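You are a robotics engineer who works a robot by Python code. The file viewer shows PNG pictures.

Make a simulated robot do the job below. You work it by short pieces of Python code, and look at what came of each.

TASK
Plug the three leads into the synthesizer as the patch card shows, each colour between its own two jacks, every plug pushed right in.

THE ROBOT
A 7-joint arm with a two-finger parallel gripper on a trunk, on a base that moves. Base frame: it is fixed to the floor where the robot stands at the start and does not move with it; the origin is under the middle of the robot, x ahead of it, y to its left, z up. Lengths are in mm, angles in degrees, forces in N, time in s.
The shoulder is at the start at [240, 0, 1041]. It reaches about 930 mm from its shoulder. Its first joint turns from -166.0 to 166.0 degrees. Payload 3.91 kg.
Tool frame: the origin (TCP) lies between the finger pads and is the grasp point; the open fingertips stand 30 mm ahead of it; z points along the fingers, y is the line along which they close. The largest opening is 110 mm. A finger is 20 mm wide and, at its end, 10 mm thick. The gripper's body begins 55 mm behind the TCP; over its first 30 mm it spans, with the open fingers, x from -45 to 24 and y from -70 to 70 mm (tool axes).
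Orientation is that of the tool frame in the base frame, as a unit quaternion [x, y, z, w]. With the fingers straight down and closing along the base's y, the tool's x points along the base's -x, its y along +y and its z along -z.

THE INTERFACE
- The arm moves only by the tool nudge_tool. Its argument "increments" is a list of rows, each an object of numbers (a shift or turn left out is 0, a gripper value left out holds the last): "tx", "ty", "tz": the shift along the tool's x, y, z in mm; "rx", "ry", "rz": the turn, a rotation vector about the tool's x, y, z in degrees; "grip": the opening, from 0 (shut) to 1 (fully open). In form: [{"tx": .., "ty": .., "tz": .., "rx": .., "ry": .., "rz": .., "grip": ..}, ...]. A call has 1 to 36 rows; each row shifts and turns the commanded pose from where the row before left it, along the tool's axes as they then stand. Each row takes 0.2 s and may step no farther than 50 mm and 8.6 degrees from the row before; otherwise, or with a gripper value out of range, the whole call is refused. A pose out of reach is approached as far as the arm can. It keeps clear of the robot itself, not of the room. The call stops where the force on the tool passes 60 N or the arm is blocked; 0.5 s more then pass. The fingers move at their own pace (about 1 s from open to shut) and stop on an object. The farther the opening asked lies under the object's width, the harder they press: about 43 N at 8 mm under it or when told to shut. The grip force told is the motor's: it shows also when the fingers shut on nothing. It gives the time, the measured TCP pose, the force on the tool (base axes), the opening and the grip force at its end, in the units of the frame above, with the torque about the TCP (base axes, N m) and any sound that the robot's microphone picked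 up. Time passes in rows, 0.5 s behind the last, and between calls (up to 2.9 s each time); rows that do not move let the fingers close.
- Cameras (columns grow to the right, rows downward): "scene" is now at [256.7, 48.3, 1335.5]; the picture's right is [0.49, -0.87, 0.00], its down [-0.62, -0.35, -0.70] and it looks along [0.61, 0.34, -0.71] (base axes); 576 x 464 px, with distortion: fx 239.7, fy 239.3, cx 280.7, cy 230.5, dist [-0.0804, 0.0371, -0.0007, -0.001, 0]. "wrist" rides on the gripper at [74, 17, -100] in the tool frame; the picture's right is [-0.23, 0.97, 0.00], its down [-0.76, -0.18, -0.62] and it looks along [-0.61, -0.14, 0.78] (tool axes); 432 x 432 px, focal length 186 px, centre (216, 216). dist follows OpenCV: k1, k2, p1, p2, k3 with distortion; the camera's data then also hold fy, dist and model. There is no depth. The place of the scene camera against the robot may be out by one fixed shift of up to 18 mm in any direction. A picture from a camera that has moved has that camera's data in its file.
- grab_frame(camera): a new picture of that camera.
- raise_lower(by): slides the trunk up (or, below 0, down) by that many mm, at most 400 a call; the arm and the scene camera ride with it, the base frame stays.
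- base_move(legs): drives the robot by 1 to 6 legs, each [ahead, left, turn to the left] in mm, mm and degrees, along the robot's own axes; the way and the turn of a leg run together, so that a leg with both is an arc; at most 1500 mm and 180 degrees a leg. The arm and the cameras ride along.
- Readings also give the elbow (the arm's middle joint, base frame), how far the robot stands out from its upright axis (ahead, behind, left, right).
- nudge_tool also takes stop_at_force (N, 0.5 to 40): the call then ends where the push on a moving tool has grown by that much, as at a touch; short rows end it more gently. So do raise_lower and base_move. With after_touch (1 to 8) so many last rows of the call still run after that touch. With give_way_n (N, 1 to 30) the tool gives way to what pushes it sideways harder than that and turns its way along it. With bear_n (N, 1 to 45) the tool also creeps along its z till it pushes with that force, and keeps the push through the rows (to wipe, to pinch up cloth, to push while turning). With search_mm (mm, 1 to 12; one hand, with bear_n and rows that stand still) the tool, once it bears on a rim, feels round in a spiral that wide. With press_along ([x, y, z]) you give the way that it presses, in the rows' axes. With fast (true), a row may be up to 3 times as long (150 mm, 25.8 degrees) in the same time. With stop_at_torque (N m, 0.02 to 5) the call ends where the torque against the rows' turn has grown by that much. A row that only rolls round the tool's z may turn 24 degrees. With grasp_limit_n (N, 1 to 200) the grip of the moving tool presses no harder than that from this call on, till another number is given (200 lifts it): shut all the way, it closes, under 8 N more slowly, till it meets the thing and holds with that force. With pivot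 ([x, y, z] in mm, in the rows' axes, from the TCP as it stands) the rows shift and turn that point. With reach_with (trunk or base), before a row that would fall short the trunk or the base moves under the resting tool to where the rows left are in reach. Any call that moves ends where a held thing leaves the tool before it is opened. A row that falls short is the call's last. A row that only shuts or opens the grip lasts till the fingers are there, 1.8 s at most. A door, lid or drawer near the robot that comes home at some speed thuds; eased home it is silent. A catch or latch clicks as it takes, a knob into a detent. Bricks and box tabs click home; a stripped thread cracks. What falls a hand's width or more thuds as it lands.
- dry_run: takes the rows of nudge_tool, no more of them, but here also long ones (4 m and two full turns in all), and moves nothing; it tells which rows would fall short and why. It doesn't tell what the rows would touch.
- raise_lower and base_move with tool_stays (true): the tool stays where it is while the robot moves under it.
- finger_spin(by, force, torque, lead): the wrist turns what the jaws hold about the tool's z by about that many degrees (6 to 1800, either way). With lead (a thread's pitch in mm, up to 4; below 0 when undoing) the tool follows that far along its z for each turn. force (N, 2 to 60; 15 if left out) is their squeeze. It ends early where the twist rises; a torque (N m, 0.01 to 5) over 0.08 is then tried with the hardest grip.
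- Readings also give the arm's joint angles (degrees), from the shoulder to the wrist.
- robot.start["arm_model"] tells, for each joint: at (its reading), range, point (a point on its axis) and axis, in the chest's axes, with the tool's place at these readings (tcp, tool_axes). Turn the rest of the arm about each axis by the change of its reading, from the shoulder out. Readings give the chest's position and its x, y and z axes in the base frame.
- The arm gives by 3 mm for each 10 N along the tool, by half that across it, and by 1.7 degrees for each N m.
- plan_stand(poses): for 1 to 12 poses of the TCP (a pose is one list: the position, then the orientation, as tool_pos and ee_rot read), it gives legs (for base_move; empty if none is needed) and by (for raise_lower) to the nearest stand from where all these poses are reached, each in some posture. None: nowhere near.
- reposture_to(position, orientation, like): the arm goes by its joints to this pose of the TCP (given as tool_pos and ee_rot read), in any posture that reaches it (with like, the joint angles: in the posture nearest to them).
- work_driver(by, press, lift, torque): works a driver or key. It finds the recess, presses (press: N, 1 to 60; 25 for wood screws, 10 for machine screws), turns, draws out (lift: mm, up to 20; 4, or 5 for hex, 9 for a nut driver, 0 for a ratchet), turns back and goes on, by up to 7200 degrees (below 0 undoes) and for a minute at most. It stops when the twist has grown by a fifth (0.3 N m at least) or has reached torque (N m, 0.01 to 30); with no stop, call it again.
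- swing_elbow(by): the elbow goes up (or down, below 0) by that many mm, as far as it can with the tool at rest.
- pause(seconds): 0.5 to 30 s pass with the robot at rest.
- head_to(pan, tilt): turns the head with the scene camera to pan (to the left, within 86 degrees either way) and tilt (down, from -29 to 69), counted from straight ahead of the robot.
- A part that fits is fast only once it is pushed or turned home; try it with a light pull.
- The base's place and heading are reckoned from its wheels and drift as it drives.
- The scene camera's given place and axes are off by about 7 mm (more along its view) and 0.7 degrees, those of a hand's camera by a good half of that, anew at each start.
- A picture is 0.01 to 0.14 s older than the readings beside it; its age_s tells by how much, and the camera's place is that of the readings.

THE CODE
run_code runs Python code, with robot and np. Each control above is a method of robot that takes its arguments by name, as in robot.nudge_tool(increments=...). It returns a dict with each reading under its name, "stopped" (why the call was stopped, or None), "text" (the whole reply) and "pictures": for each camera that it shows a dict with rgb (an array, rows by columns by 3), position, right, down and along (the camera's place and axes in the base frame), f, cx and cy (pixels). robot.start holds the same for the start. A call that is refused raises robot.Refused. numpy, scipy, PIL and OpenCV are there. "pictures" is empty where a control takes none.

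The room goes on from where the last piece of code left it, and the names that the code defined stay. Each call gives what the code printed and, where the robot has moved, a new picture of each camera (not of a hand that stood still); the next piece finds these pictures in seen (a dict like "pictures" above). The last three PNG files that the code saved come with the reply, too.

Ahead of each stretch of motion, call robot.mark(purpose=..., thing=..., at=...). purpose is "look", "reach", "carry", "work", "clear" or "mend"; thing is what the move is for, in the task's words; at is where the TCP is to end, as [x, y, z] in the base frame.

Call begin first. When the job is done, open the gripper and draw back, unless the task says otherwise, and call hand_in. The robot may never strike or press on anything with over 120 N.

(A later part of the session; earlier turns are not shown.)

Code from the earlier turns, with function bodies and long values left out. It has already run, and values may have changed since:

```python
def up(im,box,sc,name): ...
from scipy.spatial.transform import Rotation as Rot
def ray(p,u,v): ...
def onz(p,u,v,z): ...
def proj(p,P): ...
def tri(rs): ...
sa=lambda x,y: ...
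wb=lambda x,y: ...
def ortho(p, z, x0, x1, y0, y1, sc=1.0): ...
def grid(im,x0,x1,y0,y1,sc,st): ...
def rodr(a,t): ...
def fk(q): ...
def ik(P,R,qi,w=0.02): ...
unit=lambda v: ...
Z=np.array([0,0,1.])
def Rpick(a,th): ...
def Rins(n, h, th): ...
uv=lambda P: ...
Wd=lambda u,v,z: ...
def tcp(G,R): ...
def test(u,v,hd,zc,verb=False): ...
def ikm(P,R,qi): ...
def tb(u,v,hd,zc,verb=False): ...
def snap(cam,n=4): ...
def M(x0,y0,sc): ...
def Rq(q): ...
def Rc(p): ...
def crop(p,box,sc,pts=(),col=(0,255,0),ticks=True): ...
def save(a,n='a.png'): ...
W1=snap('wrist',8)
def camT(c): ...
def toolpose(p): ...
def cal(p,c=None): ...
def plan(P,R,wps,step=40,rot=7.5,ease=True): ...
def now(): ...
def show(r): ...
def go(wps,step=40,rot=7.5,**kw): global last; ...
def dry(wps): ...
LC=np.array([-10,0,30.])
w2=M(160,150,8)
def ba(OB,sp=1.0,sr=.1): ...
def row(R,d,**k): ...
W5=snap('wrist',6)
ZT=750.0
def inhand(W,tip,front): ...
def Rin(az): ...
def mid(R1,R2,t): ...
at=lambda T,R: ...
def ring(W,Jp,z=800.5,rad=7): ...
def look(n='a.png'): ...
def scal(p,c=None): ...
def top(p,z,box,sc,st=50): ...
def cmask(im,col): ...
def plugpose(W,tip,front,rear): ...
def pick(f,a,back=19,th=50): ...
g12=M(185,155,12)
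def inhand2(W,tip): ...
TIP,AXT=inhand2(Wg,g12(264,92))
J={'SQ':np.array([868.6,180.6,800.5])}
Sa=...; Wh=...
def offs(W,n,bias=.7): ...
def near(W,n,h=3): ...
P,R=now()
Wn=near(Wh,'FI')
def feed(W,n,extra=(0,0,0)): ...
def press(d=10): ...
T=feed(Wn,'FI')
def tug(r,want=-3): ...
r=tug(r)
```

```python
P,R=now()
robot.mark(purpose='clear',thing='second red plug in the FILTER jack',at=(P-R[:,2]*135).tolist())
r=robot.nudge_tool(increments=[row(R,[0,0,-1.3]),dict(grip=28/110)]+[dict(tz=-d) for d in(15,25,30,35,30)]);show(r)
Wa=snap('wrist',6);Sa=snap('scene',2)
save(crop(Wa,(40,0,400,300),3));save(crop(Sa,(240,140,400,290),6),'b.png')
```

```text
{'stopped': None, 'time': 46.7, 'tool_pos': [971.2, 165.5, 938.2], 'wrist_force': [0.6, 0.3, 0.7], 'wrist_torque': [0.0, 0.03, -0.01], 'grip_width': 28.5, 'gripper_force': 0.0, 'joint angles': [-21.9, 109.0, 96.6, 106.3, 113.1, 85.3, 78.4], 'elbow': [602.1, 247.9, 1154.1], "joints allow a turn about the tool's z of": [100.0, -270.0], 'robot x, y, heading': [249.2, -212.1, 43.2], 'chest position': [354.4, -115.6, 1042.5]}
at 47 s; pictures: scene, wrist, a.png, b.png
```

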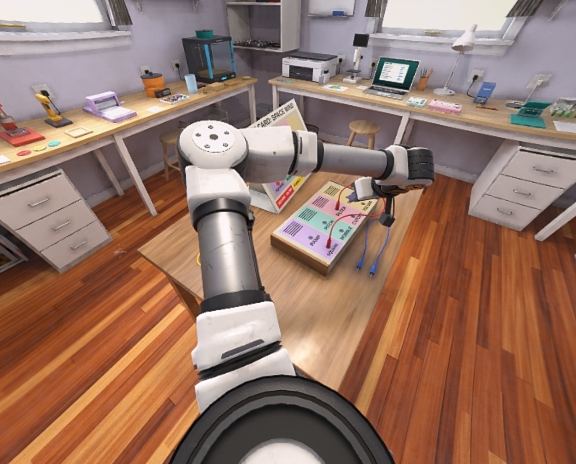

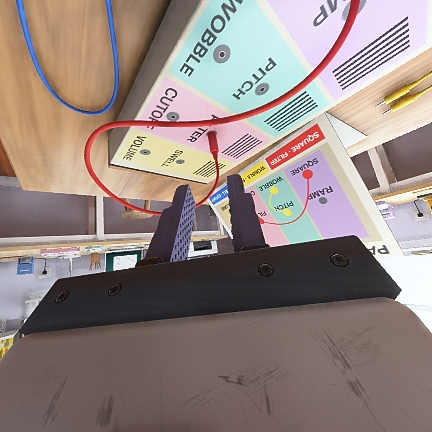

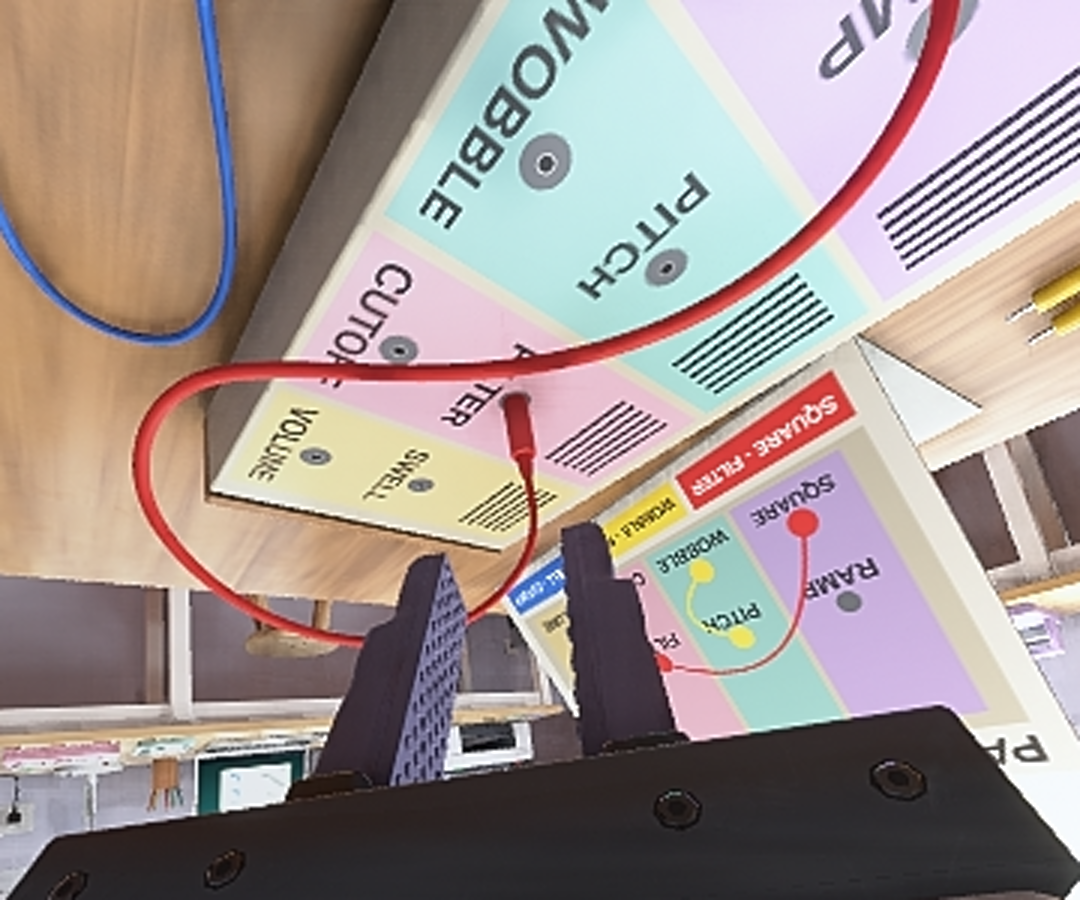

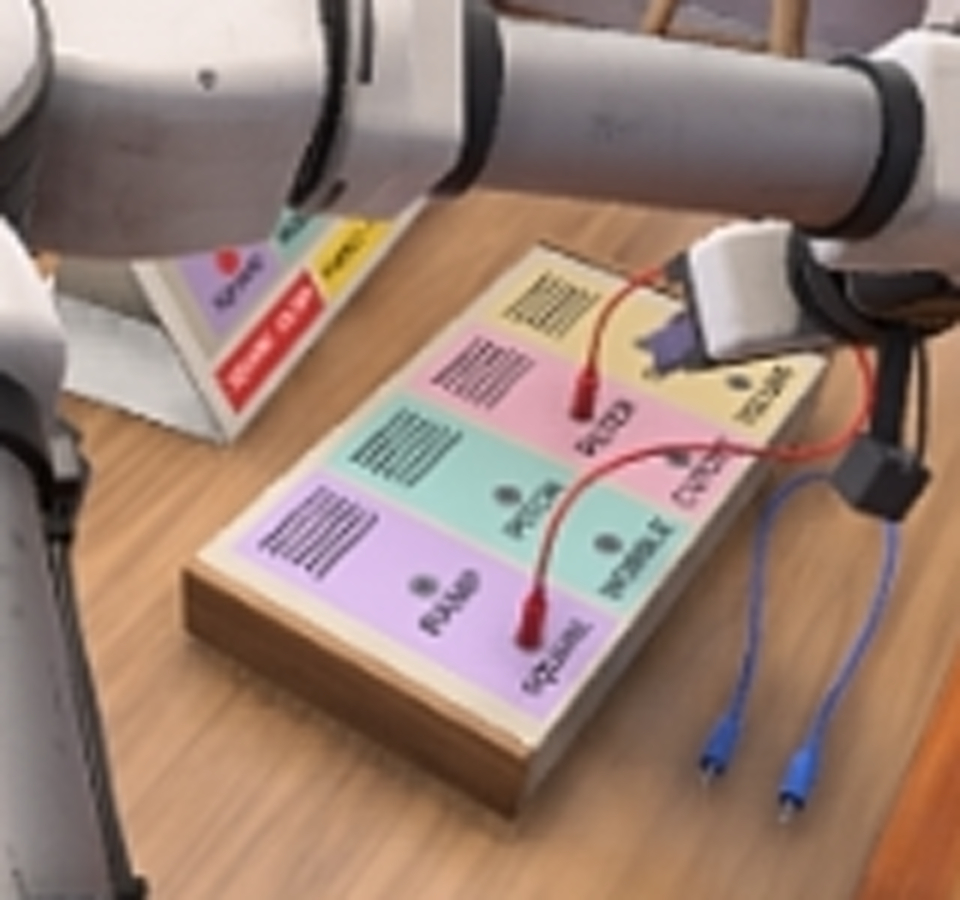

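```python
cs=scal(Sa);cw=cal(Wa);wa=M(40,0,3);sb=M(240,140,6)
from scipy.interpolate import splprep,splev
def dens(pts,n=300):
    t,_=splprep(np.array(pts,float).T,s=0,k=min(3,len(pts)-1));return np.array(splev(np.linspace(0,1,n),t)).T
wp=dens([(948,0),(920,75),(860,180),(780,260),(660,330),(520,366),(380,372),(260,368),(190,385),(145,450),(165,530),(240,605),(350,642),(480,612),(528,550),(528,480)])
rw=[ray(cw,*wa(*u)) for u in wp]
for px in [(541,570),(552,525),(575,487),(620,460),(680,448),(740,450),(800,456),(845,440),(870,400),(862,352),(660,275),(620,295),(597,335)]:
    rs=ray(cs,*sb(*px));tt=[tri([rs,w]) for w in rw];e=np.array([t[1][0] for t in tt])
    loc=[i for i in range(1,len(e)-1) if e[i]<=e[i-1] and e[i]<e[i+1] and e[i]<4]
    print(px,[(i,tt[i][0].round(),e[i]) for i in loc])
```

```text
(541, 570) []
(552, 525) [(20, array([880., 187., 864.]), np.float64(0.1))]
(575, 487) [(50, array([899., 189., 874.]), np.float64(0.0))]
(620, 460) [(77, array([921., 180., 882.]), np.float64(0.0))]
(680, 448) [(98, array([934., 159., 893.]), np.float64(0.0)), (105, array([945., 163., 885.]), np.float64(0.6)), (115, array([965., 171., 868.]), np.float64(1.5)), (121, array([981., 178., 854.]), np.float64(2.0)), (125, array([995., 183., 843.]), np.float64(2.3)), (129, array([1011.,  190.,  829.]), np.float64(2.6)), (132, array([1026.,  195.,  816.]), np.float64(2.8)), (134, array([1037.,  200.,  806.]), np.float64(2.9)), (137, array([1056.,  208.,  789.]), np.float64(3.1)), (139, array([1072.,  214.,  776.]), np.float64(3.2)), (142, array([1099.,  224.,  751.]), np.float64(3.3)), (144, array([1122.,  233.,  732.]), np.float64(3.4)), (146, array([1148.,  244.,  708.]), np.float64(3.5)), (148, array([1181.,  256.,  680.]), np.float64(3.6))]
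(740, 450) [(102, array([920., 128., 920.]), np.float64(0.0)), (104, array([922., 128., 919.]), np.float64(0.1)), (106, array([924., 129., 917.]), np.float64(0.2)), (109, array([927., 130., 915.]), np.float64(0.4)), (111, array([929., 131., 913.]), np.float64(0.5)), (113, array([932., 132., 911.]), np.float64(0.6)), (116, array([936., 133., 908.]), np.float64(0.7)), (118, array([939., 134., 906.]), np.float64(0.8)), (120, array([942., 135., 903.]), np.float64(0.9)), (122, array([945., 136., 900.]), np.float64(1.0)), (125, array([951., 138., 896.]), np.float64(1.1)), (128, array([957., 140., 891.]), np.float64(1.2)), (131, array([964., 143., 885.]), np.float64(1.3)), (135, array([975., 146., 875.]), np.float64(1.4)), (144, array([1011.,  159.,  844.]), np.float64(1.5)), (151, array([1061.,  175.,  803.]), np.float64(1.6)), (154, array([1093.,  186.,  775.]), np.float64(1.7))]
(800, 456) [(84, array([898.,  96., 951.]), np.float64(0.0)), (88, array([899.,  97., 950.]), np.float64(0.1)), (91, array([900.,  97., 950.]), np.float64(0.2)), (95, array([901.,  97., 949.]), np.float64(0.3)), (99, array([902.,  98., 948.]), np.float64(0.4)), (103, array([903.,  98., 947.]), np.float64(0.5)), (108, array([905.,  98., 945.]), np.float64(0.6)), (112, array([907.,  99., 944.]), np.float64(0.7)), (118, array([910., 100., 942.]), np.float64(0.8)), (124, array([914., 101., 939.]), np.float64(0.9)), (132, array([920., 103., 934.]), np.float64(1.0)), (154, array([959., 114., 902.]), np.float64(1.1)), (157, array([970., 117., 892.]), np.float64(1.2)), (159, array([980., 120., 885.]), np.float64(1.3)), (161, array([992., 123., 875.]), np.float64(1.4))]
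(845, 440) [(6, array([892.,  79., 969.]), np.float64(3.0)), (181, array([985., 104., 899.]), np.float64(0.2)), (187, array([941.,  92., 934.]), np.float64(1.3)), (190, array([931.,  89., 942.]), np.float64(1.4)), (233, array([905.,  84., 962.]), np.float64(0.0)), (235, array([905.,  84., 962.]), np.float64(0.1)), (237, array([904.,  84., 962.]), np.float64(0.2)), (240, array([904.,  84., 963.]), np.float64(0.3)), (242, array([903.,  84., 963.]), np.float64(0.4)), (244, array([903.,  84., 963.]), np.float64(0.5)), (246, array([903.,  84., 963.]), np.float64(0.6)), (249, array([902.,  84., 964.]), np.float64(0.7)), (251, array([902.,  84., 964.]), np.float64(0.8)), (253, array([901.,  84., 964.]), np.float64(0.9)), (255, array([901.,  84., 964.]), np.float64(1.0)), (258, array([901.,  84., 964.]), np.float64(1.1)), (260, array([900.,  83., 964.]), np.float64(1.2)), (262, array([900.,  83., 965.]), np.float64(1.3)), (265, array([899.,  83., 965.]), np.float64(1.4)), (267, array([899.,  83., 965.]), np.float64(1.5)), (269, array([899.,  83., 965.]), np.float64(1.6)), (272, array([898.,  83., 965.]), np.float64(1.7)), (274, array([898.,  83., 965.]), np.float64(1.8)), (277, array([898.,  83., 965.]), np.float64(1.9)), (279, array([898.,  83., 965.]), np.float64(2.0)), (282, array([897.,  83., 965.]), np.float64(2.1)), (285, array([897.,  83., 965.]), np.float64(2.2)), (288, array([897.,  82., 965.]), np.float64(2.3)), (291, array([897.,  82., 966.]), np.float64(2.4)), (295, array([896.,  82., 966.]), np.float64(2.5))]
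(870, 400) [(194, array([1059.,  119.,  870.]), np.float64(0.7))]
(862, 352) [(184, array([3414.,  755., -761.]), np.float64(2.8)), (212, array([1058.,  130.,  894.]), np.float64(0.1))]
(660, 275) [(176, array([ 234., -128., 1476.]), np.float64(0.7)), (275, array([1040.,  236.,  897.]), np.float64(0.5))]
(620, 295) [(175, array([ 245., -130., 1474.]), np.float64(1.3)), (284, array([1037.,  254.,  878.]), np.float64(0.3))]
(597, 335) [(173, array([ 205., -153., 1519.]), np.float64(0.6)), (295, array([1030.,  260.,  851.]), np.float64(0.4))]
at 47 s; pictures: none, as the robot has not moved
```

```python
dirv=lambda az:np.array([np.cos(np.radians(az)),np.sin(np.radians(az)),0])
def midd(R1,R2,t,sign):
    rv=Rot.from_matrix(R1.T@R2).as_rotvec()
    if rv[2]*sign<0: rv=rv*(1-2*np.pi/np.linalg.norm(rv))
    return R1@Rot.from_rotvec(rv*t).as_matrix()
P,R=now();a=dirv(14);Rp=Rpick(a,50);G=np.array([833,483,750.])-19*a
print(np.degrees(Rot.from_matrix(R.T@Rp).as_rotvec()),[midd(R,Rp,t,-1)[:,2].round(2).tolist() for t in(.25,.5,.75)])
wps=[(np.array([880,280,945.]),midd(R,Rp,.4,-1)),(np.array([795,440,880.]),midd(R,Rp,.88,-1)),(G+[0,0,28]-Rp@LC,Rp)]
def sim(wps,r,step=40,rot=7.5):
    P,R=now();rows=plan(P,R,wps,step,rot);C=np.array(r['chest position']);Rb=np.array(r['chest axes']).T;q=np.array(r['joint angles'])
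    for i,w in enumerate(rows):
        P=P+R@[w['tx'],w['ty'],w['tz']];R=R@Rot.from_rotvec(np.radians([w['rx'],w['ry'],w['rz']])).as_matrix()
        q,e=ik(Rb.T@(P-C),Rb.T@R,q)
        if i%4==0 or i==len(rows)-1: print(i,P,q,round(e),'elbow',C+Rb@fk(q)[2][3])
    d=robot.dry_run(increments=rows)['text'];print(len(rows),d);return d.startswith('every')
sim(wps,r)
```

```text
[  12.7   41.  -143.4] [[0.36, 0.38, -0.85], [0.47, 0.23, -0.85], [0.62, 0.16, -0.77]]
0 [959.  178.7 941.1] [-25.5 108.   94.3 107.7 112.   84.8  73.7] 0 elbow [ 584.   260.2 1151.5]
4 [911.8 235.  944.7] [-39.8 101.9  86.6 111.3 108.7  81.1  57.3] 0 elbow [ 504.5  298.  1119.1]
8 [869.4 295.8 944.2] [-52.2  93.7  80.8 111.8 105.9  76.2  43.9] 0 elbow [ 427.3  313.6 1071.6]
12 [823.3 363.7 926.4] [-63.2  83.5  77.8 109.8 104.2  70.   32.6] 0 elbow [ 358.1  306.5 1009.3]
16 [795.6 430.7 887.5] [-69.1  72.6  76.7 103.3 104.3  62.7  21.1] 0 elbow [326.9 286.  942.9]
19 [798.5 474.4 804.9] [-69.4  61.4  78.4  94.4 108.3  53.2  12.8] 0 elbow [335.5 261.1 876.7]
20 every row is in reach
at 47 s; pictures: scene, wrist
```

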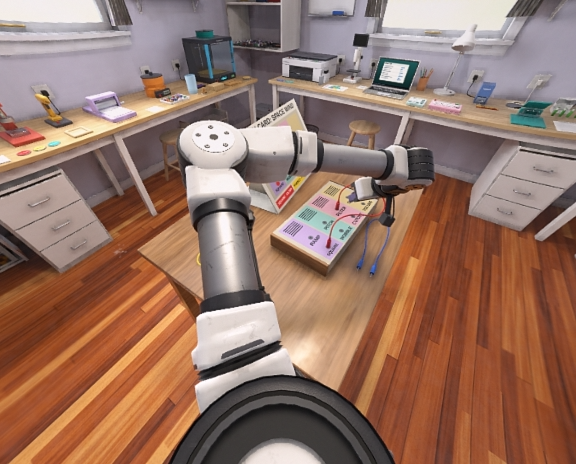

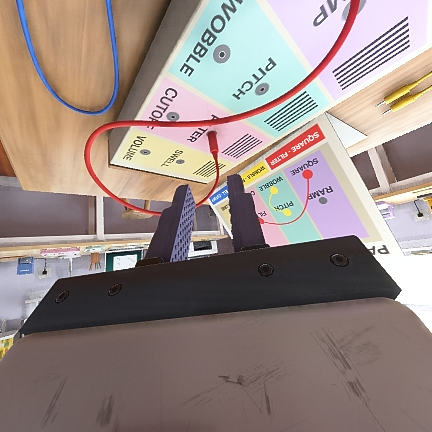

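```python
robot.mark(purpose='reach',thing='first plug of the yellow lead',at=(G-Rp@LC).tolist())
r=go(wps)
Wa=snap('wrist',6);save(crop(Wa,(160,150,280,270),8))
```

```text
{'stopped': None, 'time': 51.2, 'tool_pos': [800.7, 474.0, 802.6], 'wrist_force': [-0.1, 0.3, 0.0], 'wrist_torque': [0.01, 0.01, 0.02], 'grip_width': 28.5, 'gripper_force': 0.0, 'joint angles': [-68.9, 61.7, 78.8, 93.7, 108.2, 52.6, 12.5], 'elbow': [338.3, 264.2, 878.1], "joints allow a turn about the tool's z of": [160.0, -200.0], 'robot x, y, heading': [249.2, -212.1, 43.2], 'chest position': [354.4, -115.6, 1043.0]}
err [ 0.8 -0.6 -1.5] [-0.2  0.1  0.1]
at 51 s; pictures: scene, wrist, a.png
```

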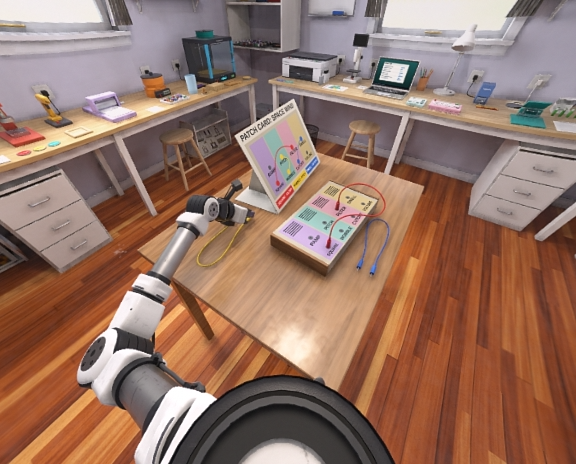

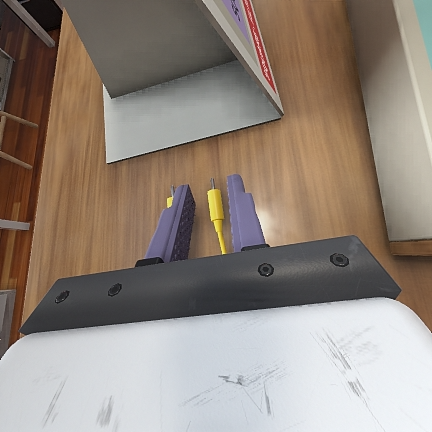

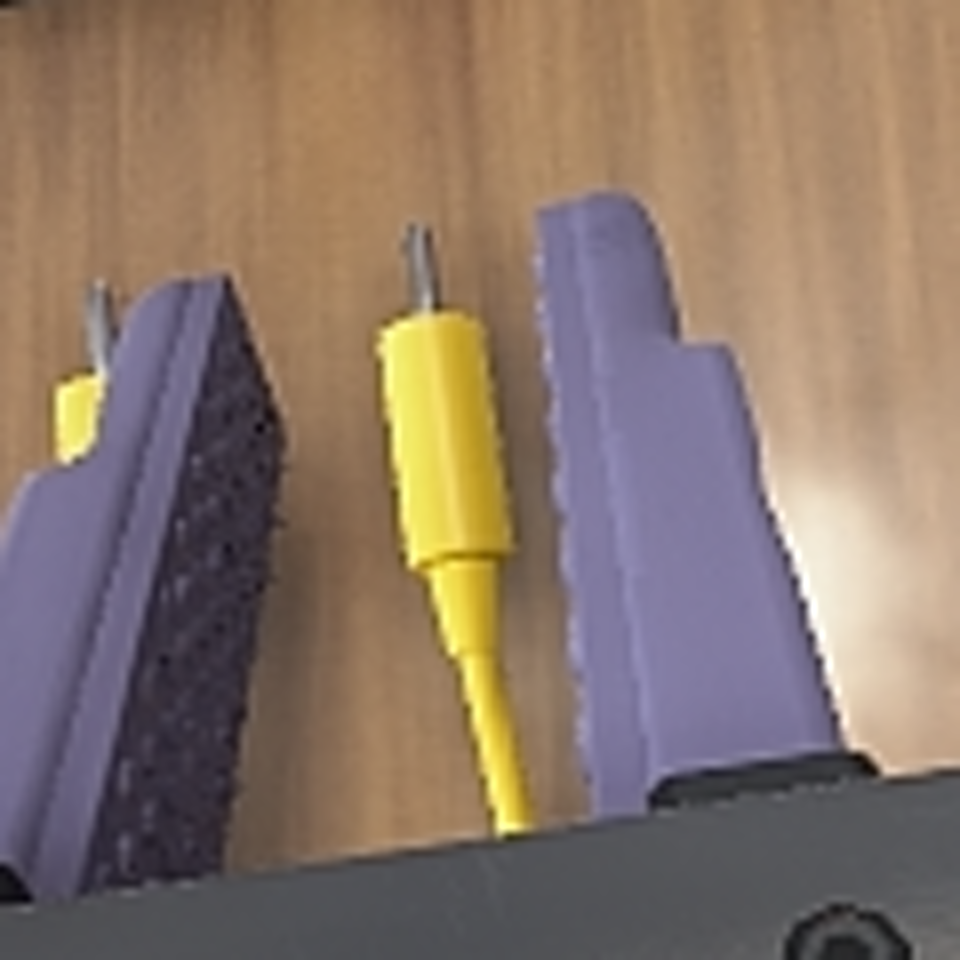

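```python
f,a=plugpose(Wa,w2(416,222),w2(431,326),w2(462,565))
def grab(f,a,**k):
    r=pick(f,a,**k);P,R=now();c=P+R@LC;d=(f-c)@a;print('back',d)
    if r['stopped'] and abs(c[2]-ZT)<2.5 and 15.5<d<23.5:
        r=robot.nudge_tool(increments=[dict(grip=0)]);show(r)
    W=snap('wrist',6);save(np.hstack([crop(W,(185,155,230,225),12),crop(W5,(185,155,230,225),12)]));return r,W
r,Wg=grab(f,a)
```

```text
front [831.4 482.8 755.7] az 13.2 len 28.8 13.2
{'stopped': "stopped in row 12: the force on the tool changed by as much as was asked; the commanded pose now lies on the row's line, as far along as the tool got", 'time': 54.1, 'tool_pos': [793.5, 476.3, 776.4], 'wrist_force': [-0.4, 0.0, 0.2], 'wrist_torque': [0.01, -0.04, 0.03], 'grip_width': 28.5, 'gripper_force': 0.0, 'joint angles': [-70.1, 59.5, 80.2, 92.4, 107.7, 50.8, 16.7], 'elbow': [333.9, 254.2, 864.7], "joints allow a turn about the tool's z of": [160.0, -200.0], 'robot x, y, heading': [249.2, -212.1, 43.2], 'chest position': [354.4, -115.5, 1042.9], 'stopped in row 12': "the force on the tool changed by as much as was asked; the commanded pose now lies on the row's line, as far along as the tool got"}
corner [809.1 480.5 750.2] aim [812.9 478.5 754. ]
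back 22.221416525605814
{'stopped': None, 'time': 54.8, 'tool_pos': [795.5, 475.4, 776.5], 'wrist_force': [-0.1, -0.4, -0.4], 'mean force': [-0.02, 0.03, 0.43], 'wrist_torque': [-0.01, 0.0, -0.02], 'grip_width': 10.2, 'gripper_force': 42.8, 'joint angles': [-70.1, 59.5, 80.3, 92.5, 107.9, 50.7, 16.6], 'elbow': [333.9, 254.2, 864.7], "joints allow a turn about the tool's z of": [160.0, -200.0], 'robot x, y, heading': [249.2, -212.1, 43.2], 'chest position': [354.4, -115.5, 1042.9]}
at 55 s; pictures: scene, wrist, a.png
```

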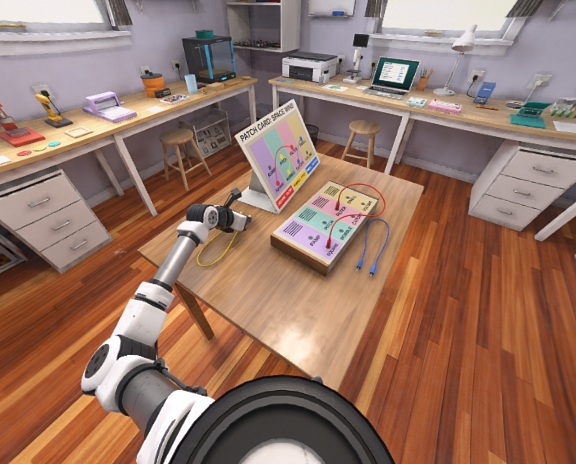

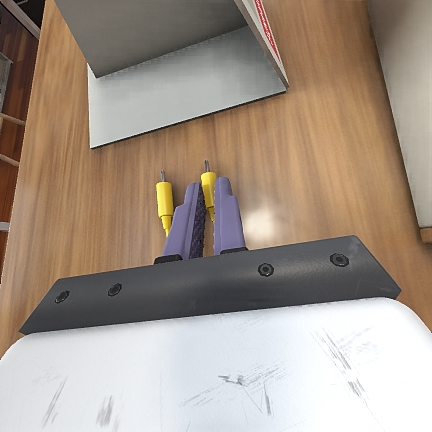

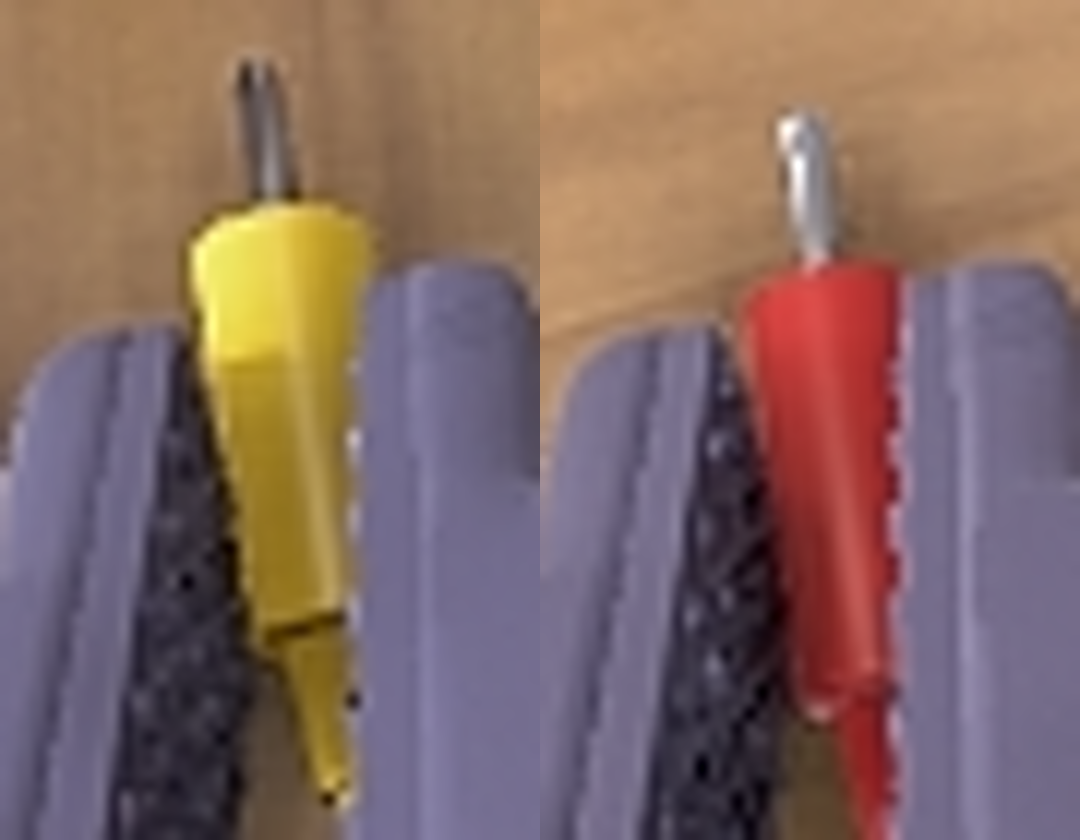

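```python
TIP,AXT=inhand2(Wg,g12(255,57))
J['PI']=np.array([945.5,249,800.5])
Ri=Rin(-102);P,R=now()
wps=[(P+[-3,-5,50],R),at([850,380,880],midd(R,Ri,.45,1)),at([935,262,880],midd(R,Ri,.95,1)),at(J['PI']+[0,0,12],Ri)]
if sim(wps,r,35,7):
    robot.mark(purpose='carry',thing='first yellow plug to the PITCH jack',at=wps[-1][0].tolist())
    r=go(wps,step=35,rot=7)
    Wh=look();print({n:ring(Wh,J[n]) for n in('PI','WO','RA')})
    Sa=snap('scene',2);save(crop(Sa,(220,160,400,310),6),'b.png')
```

```text
tip [16.6 -0.1 53.6] [0.64, 0.0, 0.769]
0 [791.5 471.8 815.9] [-70.7  62.3  78.4  95.8 106.9  53.7  13.3] 0 elbow [327.8 261.4 881.9]
4 [796.2 441.6 885.2] [-67.2  75.1  77.1  99.9 102.5  64.8  23.4] 0 elbow [336.7 292.8 957.7]
8 [810.7 393.9 920.9] [-62.   86.   78.7 104.2 101.8  74.1  34.4] 0 elbow [ 365.5  309.1 1025. ]
12 [840.6 340.8 928.4] [-53.2  95.   83.2 107.  104.4  81.2  44.1] 0 elbow [ 421.3  313.  1078.5]
16 [896.  279.7 931.9] [-38.  102.7  89.9 104.9 107.5  88.3  54.2] 0 elbow [ 514.8  295.  1122.1]
20 [935.5 235.1 907.5] [-25.2 105.4  99.  102.3 112.7  92.1  64.8] 0 elbow [ 587.2  264.7 1133.3]
21 [940.9 228.  864.3] [-22.5 102.5 103.6 101.9 116.7  90.9  63.9] 0 elbow [ 603.1  261.2 1113.1]
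22 every row is in reach
{'stopped': None, 'time': 59.7, 'tool_pos': [941.4, 226.0, 862.2], 'wrist_force': [0.6, 0.3, -0.3], 'wrist_torque': [0.01, -0.03, 0.01], 'grip_width': 10.6, 'gripper_force': 42.6, 'joint angles': [-22.3, 103.3, 104.4, 101.8, 116.1, 89.9, 63.5], 'elbow': [603.2, 258.8, 1114.7], "joints allow a turn about the tool's z of": [110.0, -260.0], 'robot x, y, heading': [249.2, -212.1, 43.2], 'chest position': [354.4, -115.5, 1042.1]}
err [ 0.2 -0.3  0.3] [-0.1 -0.3 -0. ]
tip [945.9 248.6 812.8] axis [  0.3  -0.1 -57.3]
{'PI': (array([945.7, 252. , 800.5]), 0.85), 'WO': (array([952.2, 192.5, 800.5]), 0.84), 'RA': (array([862.9, 243.5, 800.5]), 0.85)}
at 60 s; pictures: scene, wrist, a.png, b.png
```

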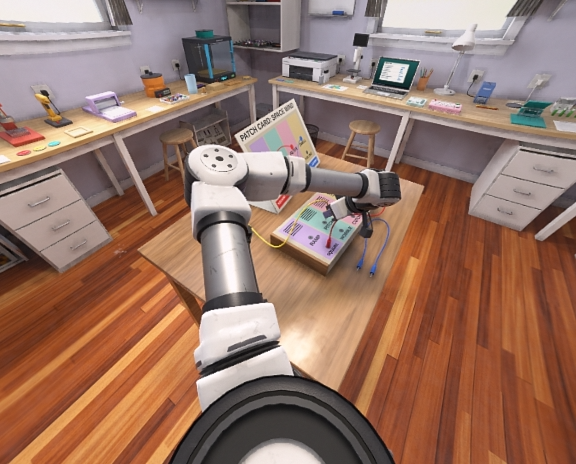

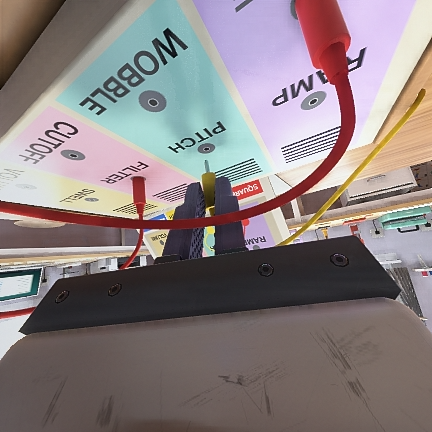

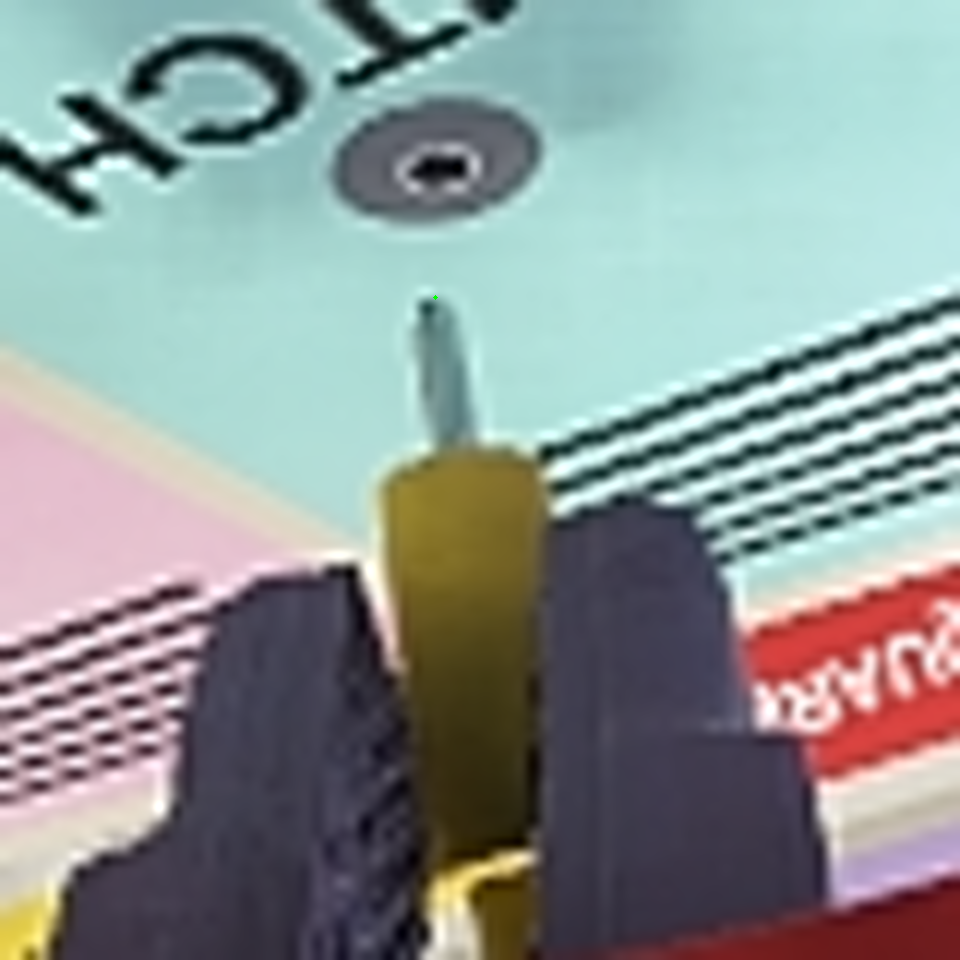

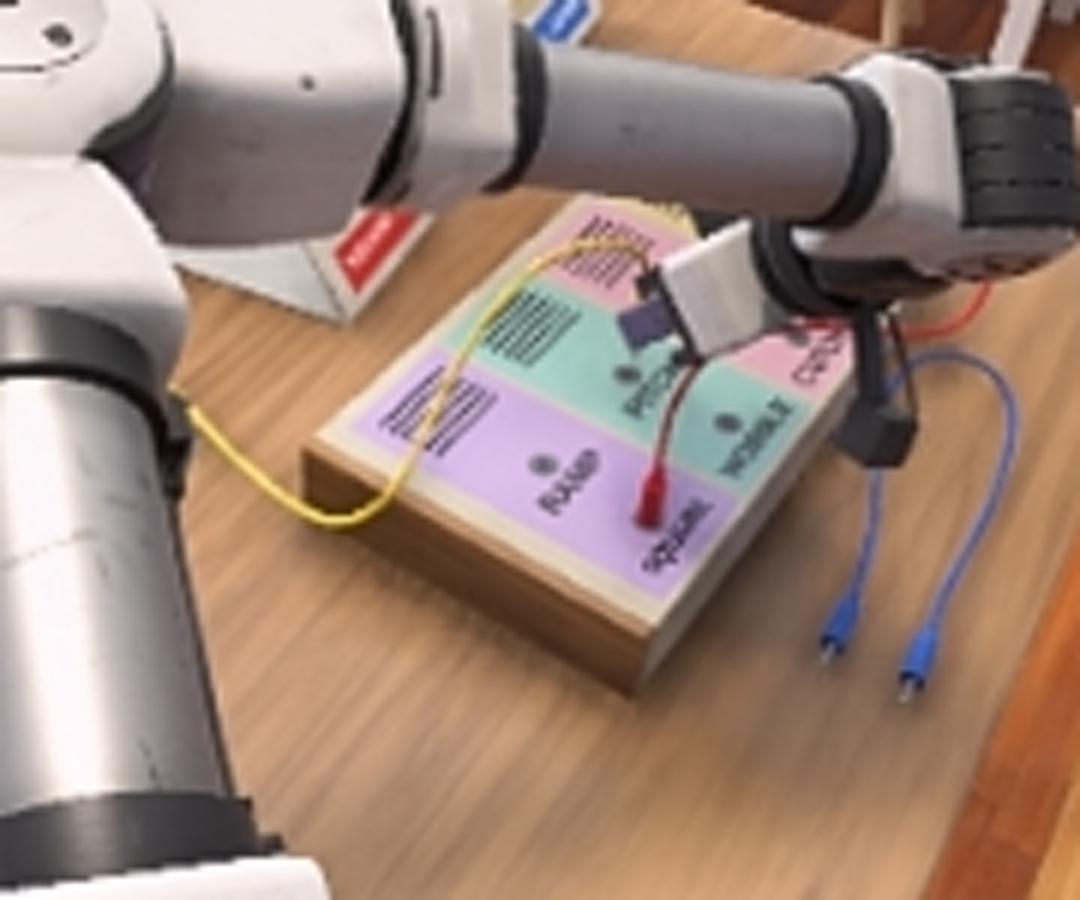

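```python
l12=M(170,135,12)
TIP,_=inhand2(Wg,l12(431,297))
P,R=now()
robot.mark(purpose='work',thing='push the yellow plug into the PITCH jack',at=(P+[0,3.5,-27]).tolist())
Wn=near(Wh,'PI')
def dists(W,n,a,b):
    q=[ring(W,J[k]) for k in(n,a,b)];print(q,[np.linalg.norm(q[0][0]-k[0]).round(2) for k in q[1:]])
dists(Wn,'PI','WO','RA')
```

```text
tip [16.7 -0.4 53.6] [0.64, 0.0, 0.769]
ring [945.7 252.  800.5] 0.85 offset [ -0.3   4.1 -12.2] depth 4.0 side 1.3
{'stopped': None, 'time': 60.5, 'tool_pos': [940.6, 233.2, 852.9], 'wrist_force': [-0.4, -0.2, -0.6], 'wrist_torque': [0.01, 0.01, -0.01], 'grip_width': 10.6, 'gripper_force': 43.0, 'joint angles': [-22.5, 102.6, 105.3, 101.2, 117.0, 88.9, 63.6], 'elbow': [601.0, 262.0, 1110.3], "joints allow a turn about the tool's z of": [110.0, -260.0], 'robot x, y, heading': [249.2, -212.1, 43.2], 'chest position': [354.4, -115.5, 1042.0]}
tip [946.2 253.7 803.4] axis [  0.3  -0.1 -57.3]
ring [946.5 250.6 800.5] 0.87 offset [ 0.4 -2.4 -2.9] depth -2.2 side -0.9
[(array([946.5, 250.6, 800.5]), 0.87), (array([952.6, 191.1, 800.5]), 0.87), (array([864.1, 241.7, 800.5]), 0.86)] [np.float64(59.81), np.float64(82.91)]
at 60 s; pictures: scene, wrist, a.png
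```

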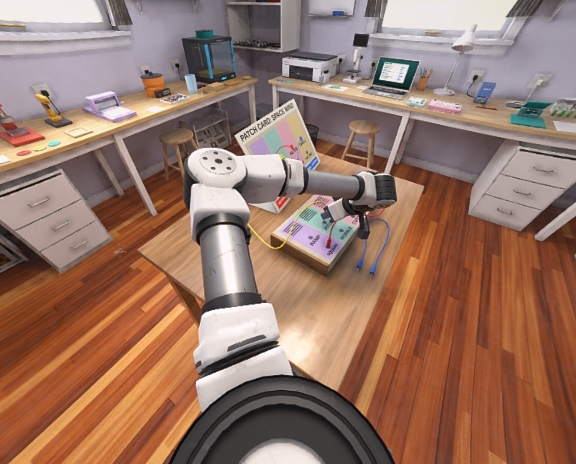

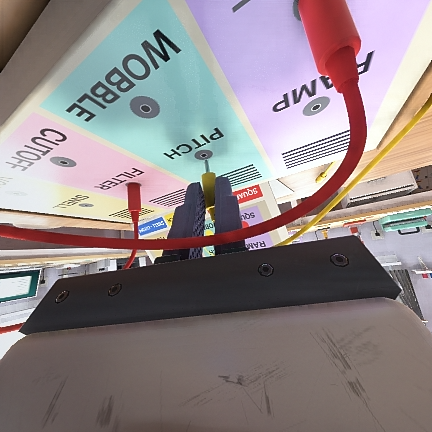

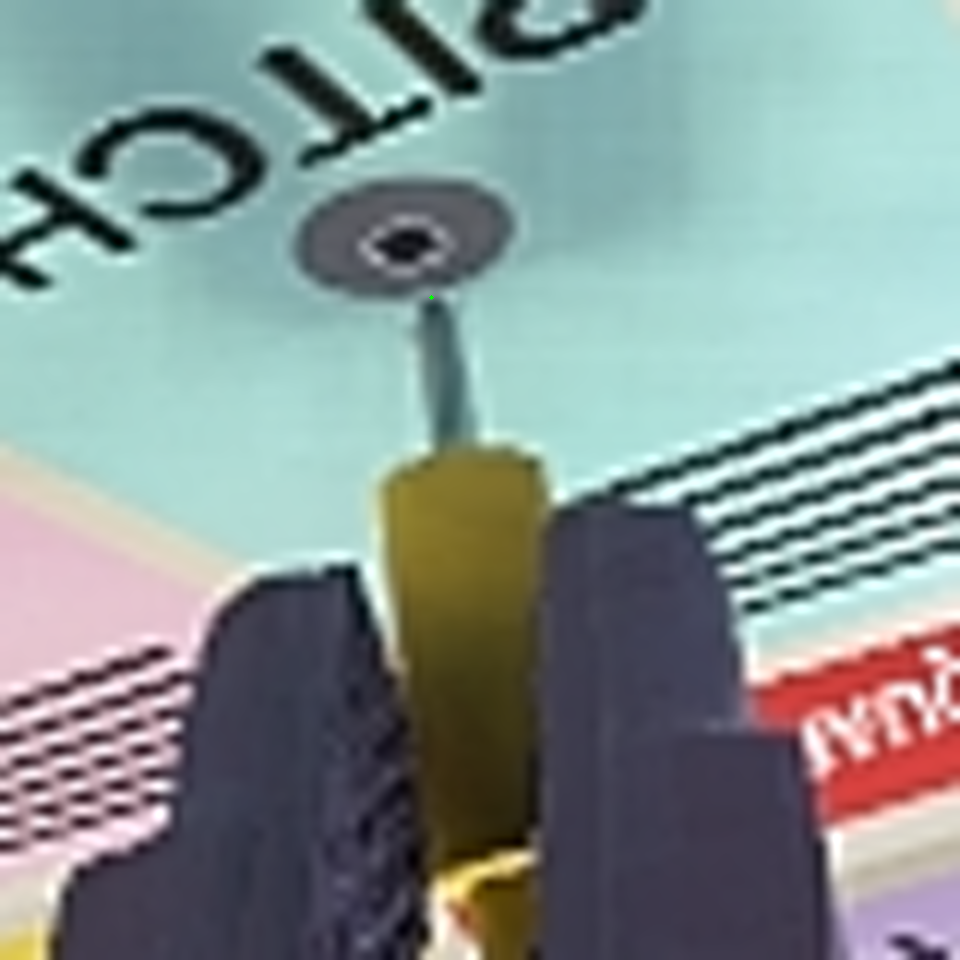

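```python
def press(d=10.5):
    P,R=now();h=unit([R[0,2],R[1,2],0])
    r=robot.nudge_tool(increments=[row(R,(.04*h-Z)*d/6)]*6+[{},{}],stop_at_force=22);show(r);return r
T=feed(Wn,'PI',extra=(0,-.2,0))
if T[2]<794: r=press(T[2]-786+7)
Wq=look()
```

```text
ring [946.5 250.6 800.5] 0.87 offset [ 0.4 -2.4 -2.9] depth -2.2 side -0.9
{'stopped': "stopped in row 7: the force on the tool changed by as much as was asked; the commanded pose now lies on the row's line, as far along as the tool got", 'time': 62.3, 'tool_pos': [942.4, 231.6, 850.7], 'wrist_force': [-0.4, -0.6, 2.4], 'wrist_torque': [0.04, 0.03, 0.01], 'grip_width': 10.6, 'gripper_force': 42.9, 'joint angles': [-22.3, 101.5, 105.1, 101.2, 118.3, 89.7, 63.4], 'elbow': [603.4, 260.2, 1104.1], "joints allow a turn about the tool's z of": [110.0, -260.0], 'robot x, y, heading': [249.2, -212.1, 43.2], 'chest position': [354.2, -115.6, 1043.0], 'stopped in row 7': "the force on the tool changed by as much as was asked; the commanded pose now lies on the row's line, as far along as the tool got"}
tip [946.5 252.6 800.4]
tip [946.5 252.6 800.4] axis [  0.3   0.3 -57.3]
at 62 s; pictures: scene, wrist, a.png
```

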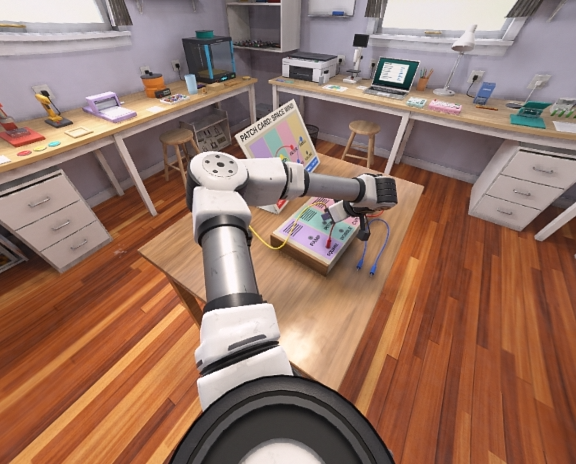

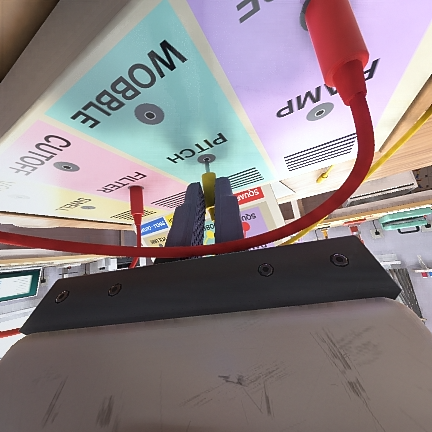

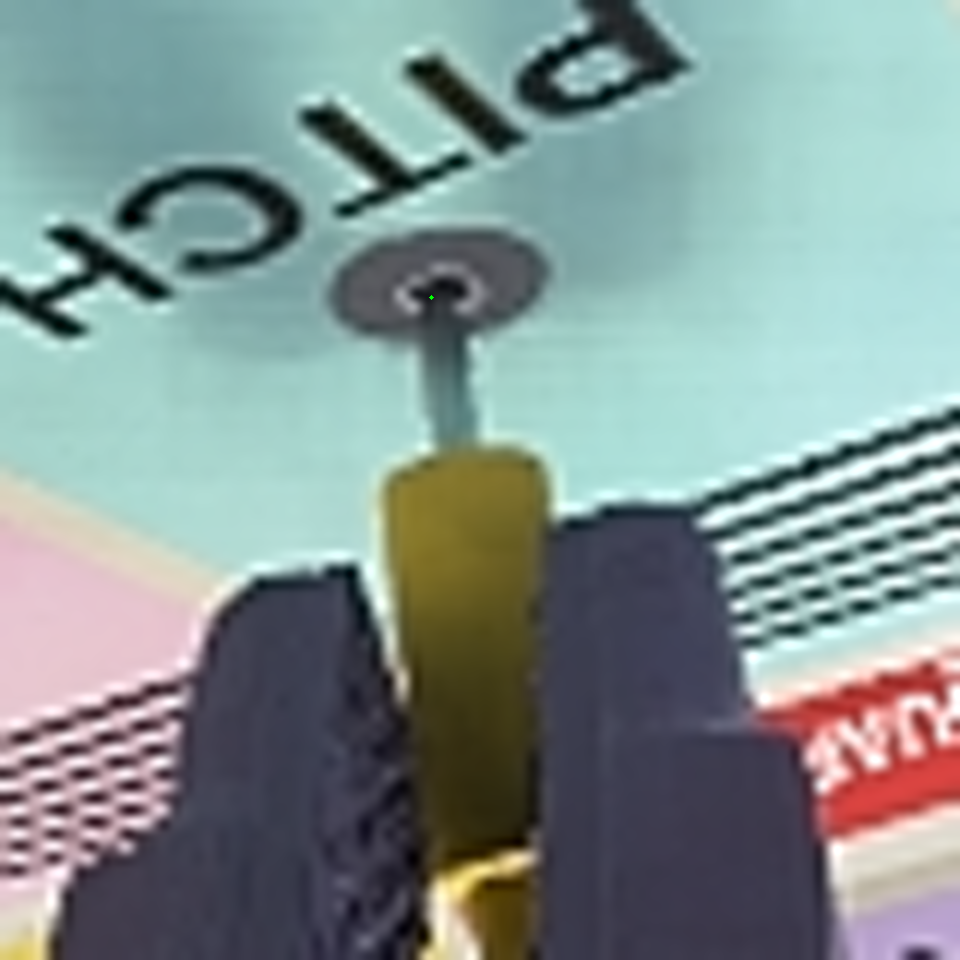

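```python
offs.__defaults__=(0.1,)
def feed(W,n,extra=(0,0,0),dz=-.6):
    o,R=offs(W,n);o=o+extra;k=int(np.ceil((-o[2]+16)/1.6))
    r=robot.nudge_tool(increments=[row(R,[o[0],o[1],dz]),row(R,[0,0,-.8])]+[row(R,[0,0,-1.6])]*k,stop_at_force=7);show(r)
    P,R=now();T=P+R@TIP;print('tip',T);return T
T=feed(Wq,'PI',dz=.8)
if T[2]<794: r=press(T[2]-786+7)
Wq=look()
```

```text
ring [945.5 251.6 800.5] 0.81 offset [-0.9 -0.9  0.1] depth -1.1 side 0.7
{'stopped': "stopped in row 10: the force on the tool changed by as much as was asked; the commanded pose now lies on the row's line, as far along as the tool got", 'time': 64.8, 'tool_pos': [941.8, 230.1, 841.0], 'wrist_force': [-1.8, -1.7, 0.6], 'wrist_torque': [-0.06, 0.05, 0.06], 'grip_width': 10.6, 'gripper_force': 43.1, 'joint angles': [-21.9, 100.9, 105.7, 100.9, 118.2, 89.4, 63.2], 'elbow': [607.5, 258.4, 1103.3], "joints allow a turn about the tool's z of": [110.0, -260.0], 'robot x, y, heading': [249.2, -212.1, 43.2], 'chest position': [354.3, -115.6, 1042.9], 'stopped in row 10': "the force on the tool changed by as much as was asked; the commanded pose now lies on the row's line, as far along as the tool got"}
tip [945.5 250.5 790.5]
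{'stopped': None, 'time': 66.7, 'tool_pos': [941.6, 230.1, 836.4], 'wrist_force': [-2.5, -2.6, 13.8], 'mean force': [-2.37, -2.23, 13.76], 'wrist_torque': [0.17, 0.04, 0.02], 'grip_width': 10.6, 'gripper_force': 43.6, 'joint angles': [-21.6, 100.5, 106.5, 101.0, 119.3, 89.3, 62.3], 'elbow': [606.8, 260.5, 1099.4], "joints allow a turn about the tool's z of": [110.0, -260.0], 'robot x, y, heading': [249.2, -212.1, 43.2], 'chest position': [352.9, -117.6, 1043.4], 'heard': 'snap'}
tip [945.3 250.5 785.8] axis [  0.1   0.4 -57.3]
at 67 s; pictures: scene, wrist, a.png
```

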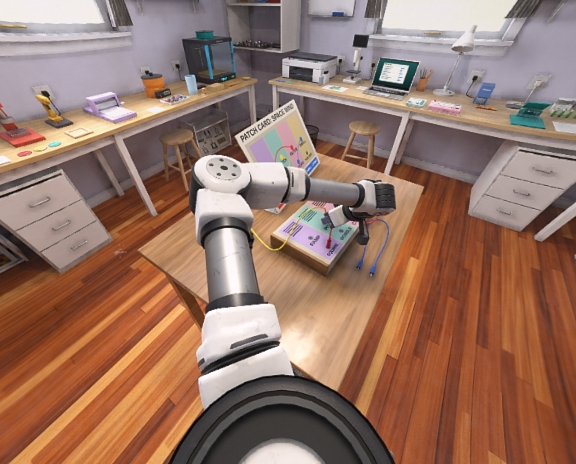

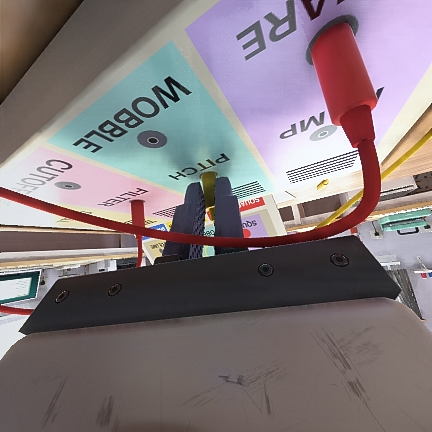

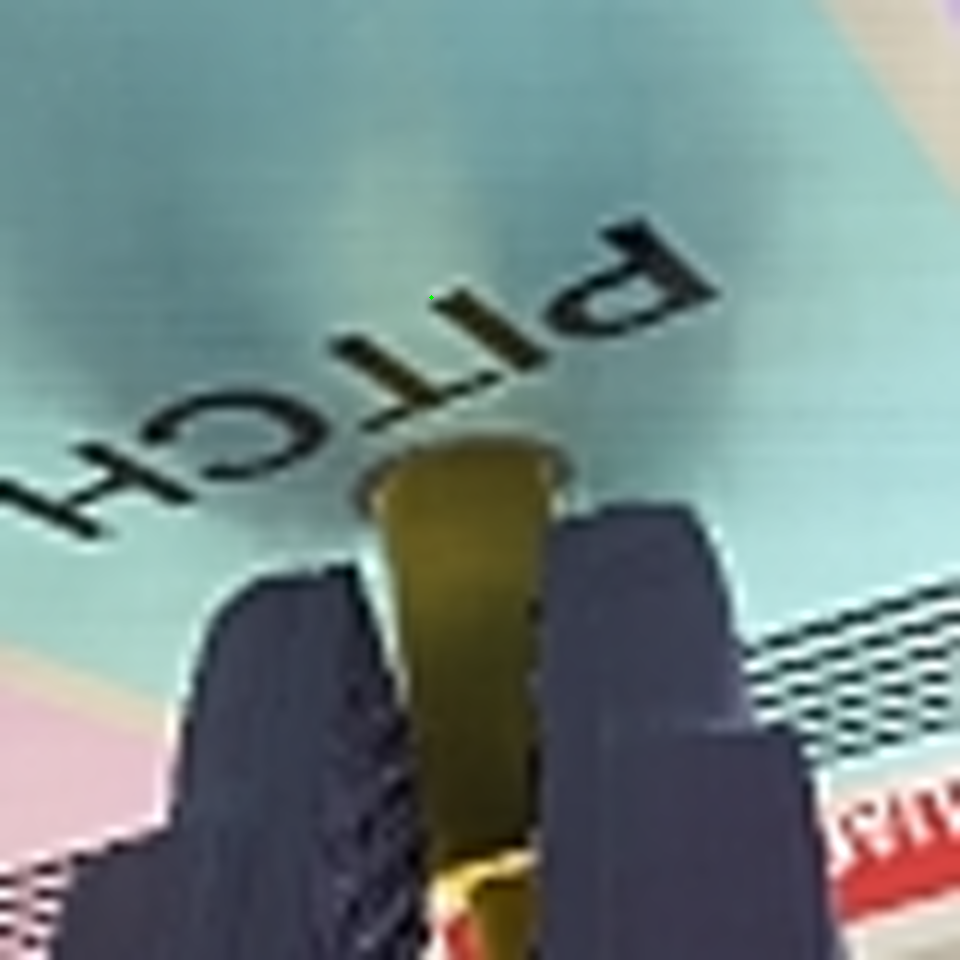

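```python
r=tug(r);Wq=look()
Sa=snap('scene',2)
save(top(scal(Sa),753,(600,1000,200,600),2.4),'b.png')
save(crop(Wq,(300,100,432,230),8),'c.png')
print(onz(cal(Wq),322,186,755.7))
```

```text
{'stopped': None, 'time': 68.0, 'tool_pos': [941.5, 230.6, 836.7], 'wrist_force': [2.4, -1.6, -2.9], 'mean force': [2.28, -1.78, -1.79], 'wrist_torque': [-0.06, -0.11, -0.05], 'grip_width': 10.6, 'gripper_force': 43.3, 'joint angles': [-22.1, 100.7, 106.1, 101.3, 118.7, 88.9, 62.7], 'elbow': [605.0, 264.7, 1098.5], "joints allow a turn about the tool's z of": [110.0, -260.0], 'robot x, y, heading': [249.2, -212.1, 43.2], 'chest position': [354.1, -116.0, 1043.1]}
tip [946.4 251.1 785.2] axis [  0.1  -0.3 -57.3]
[815.2 530.9 755.7]
at 68 s; pictures: scene, wrist, a.png, b.png, c.png
```

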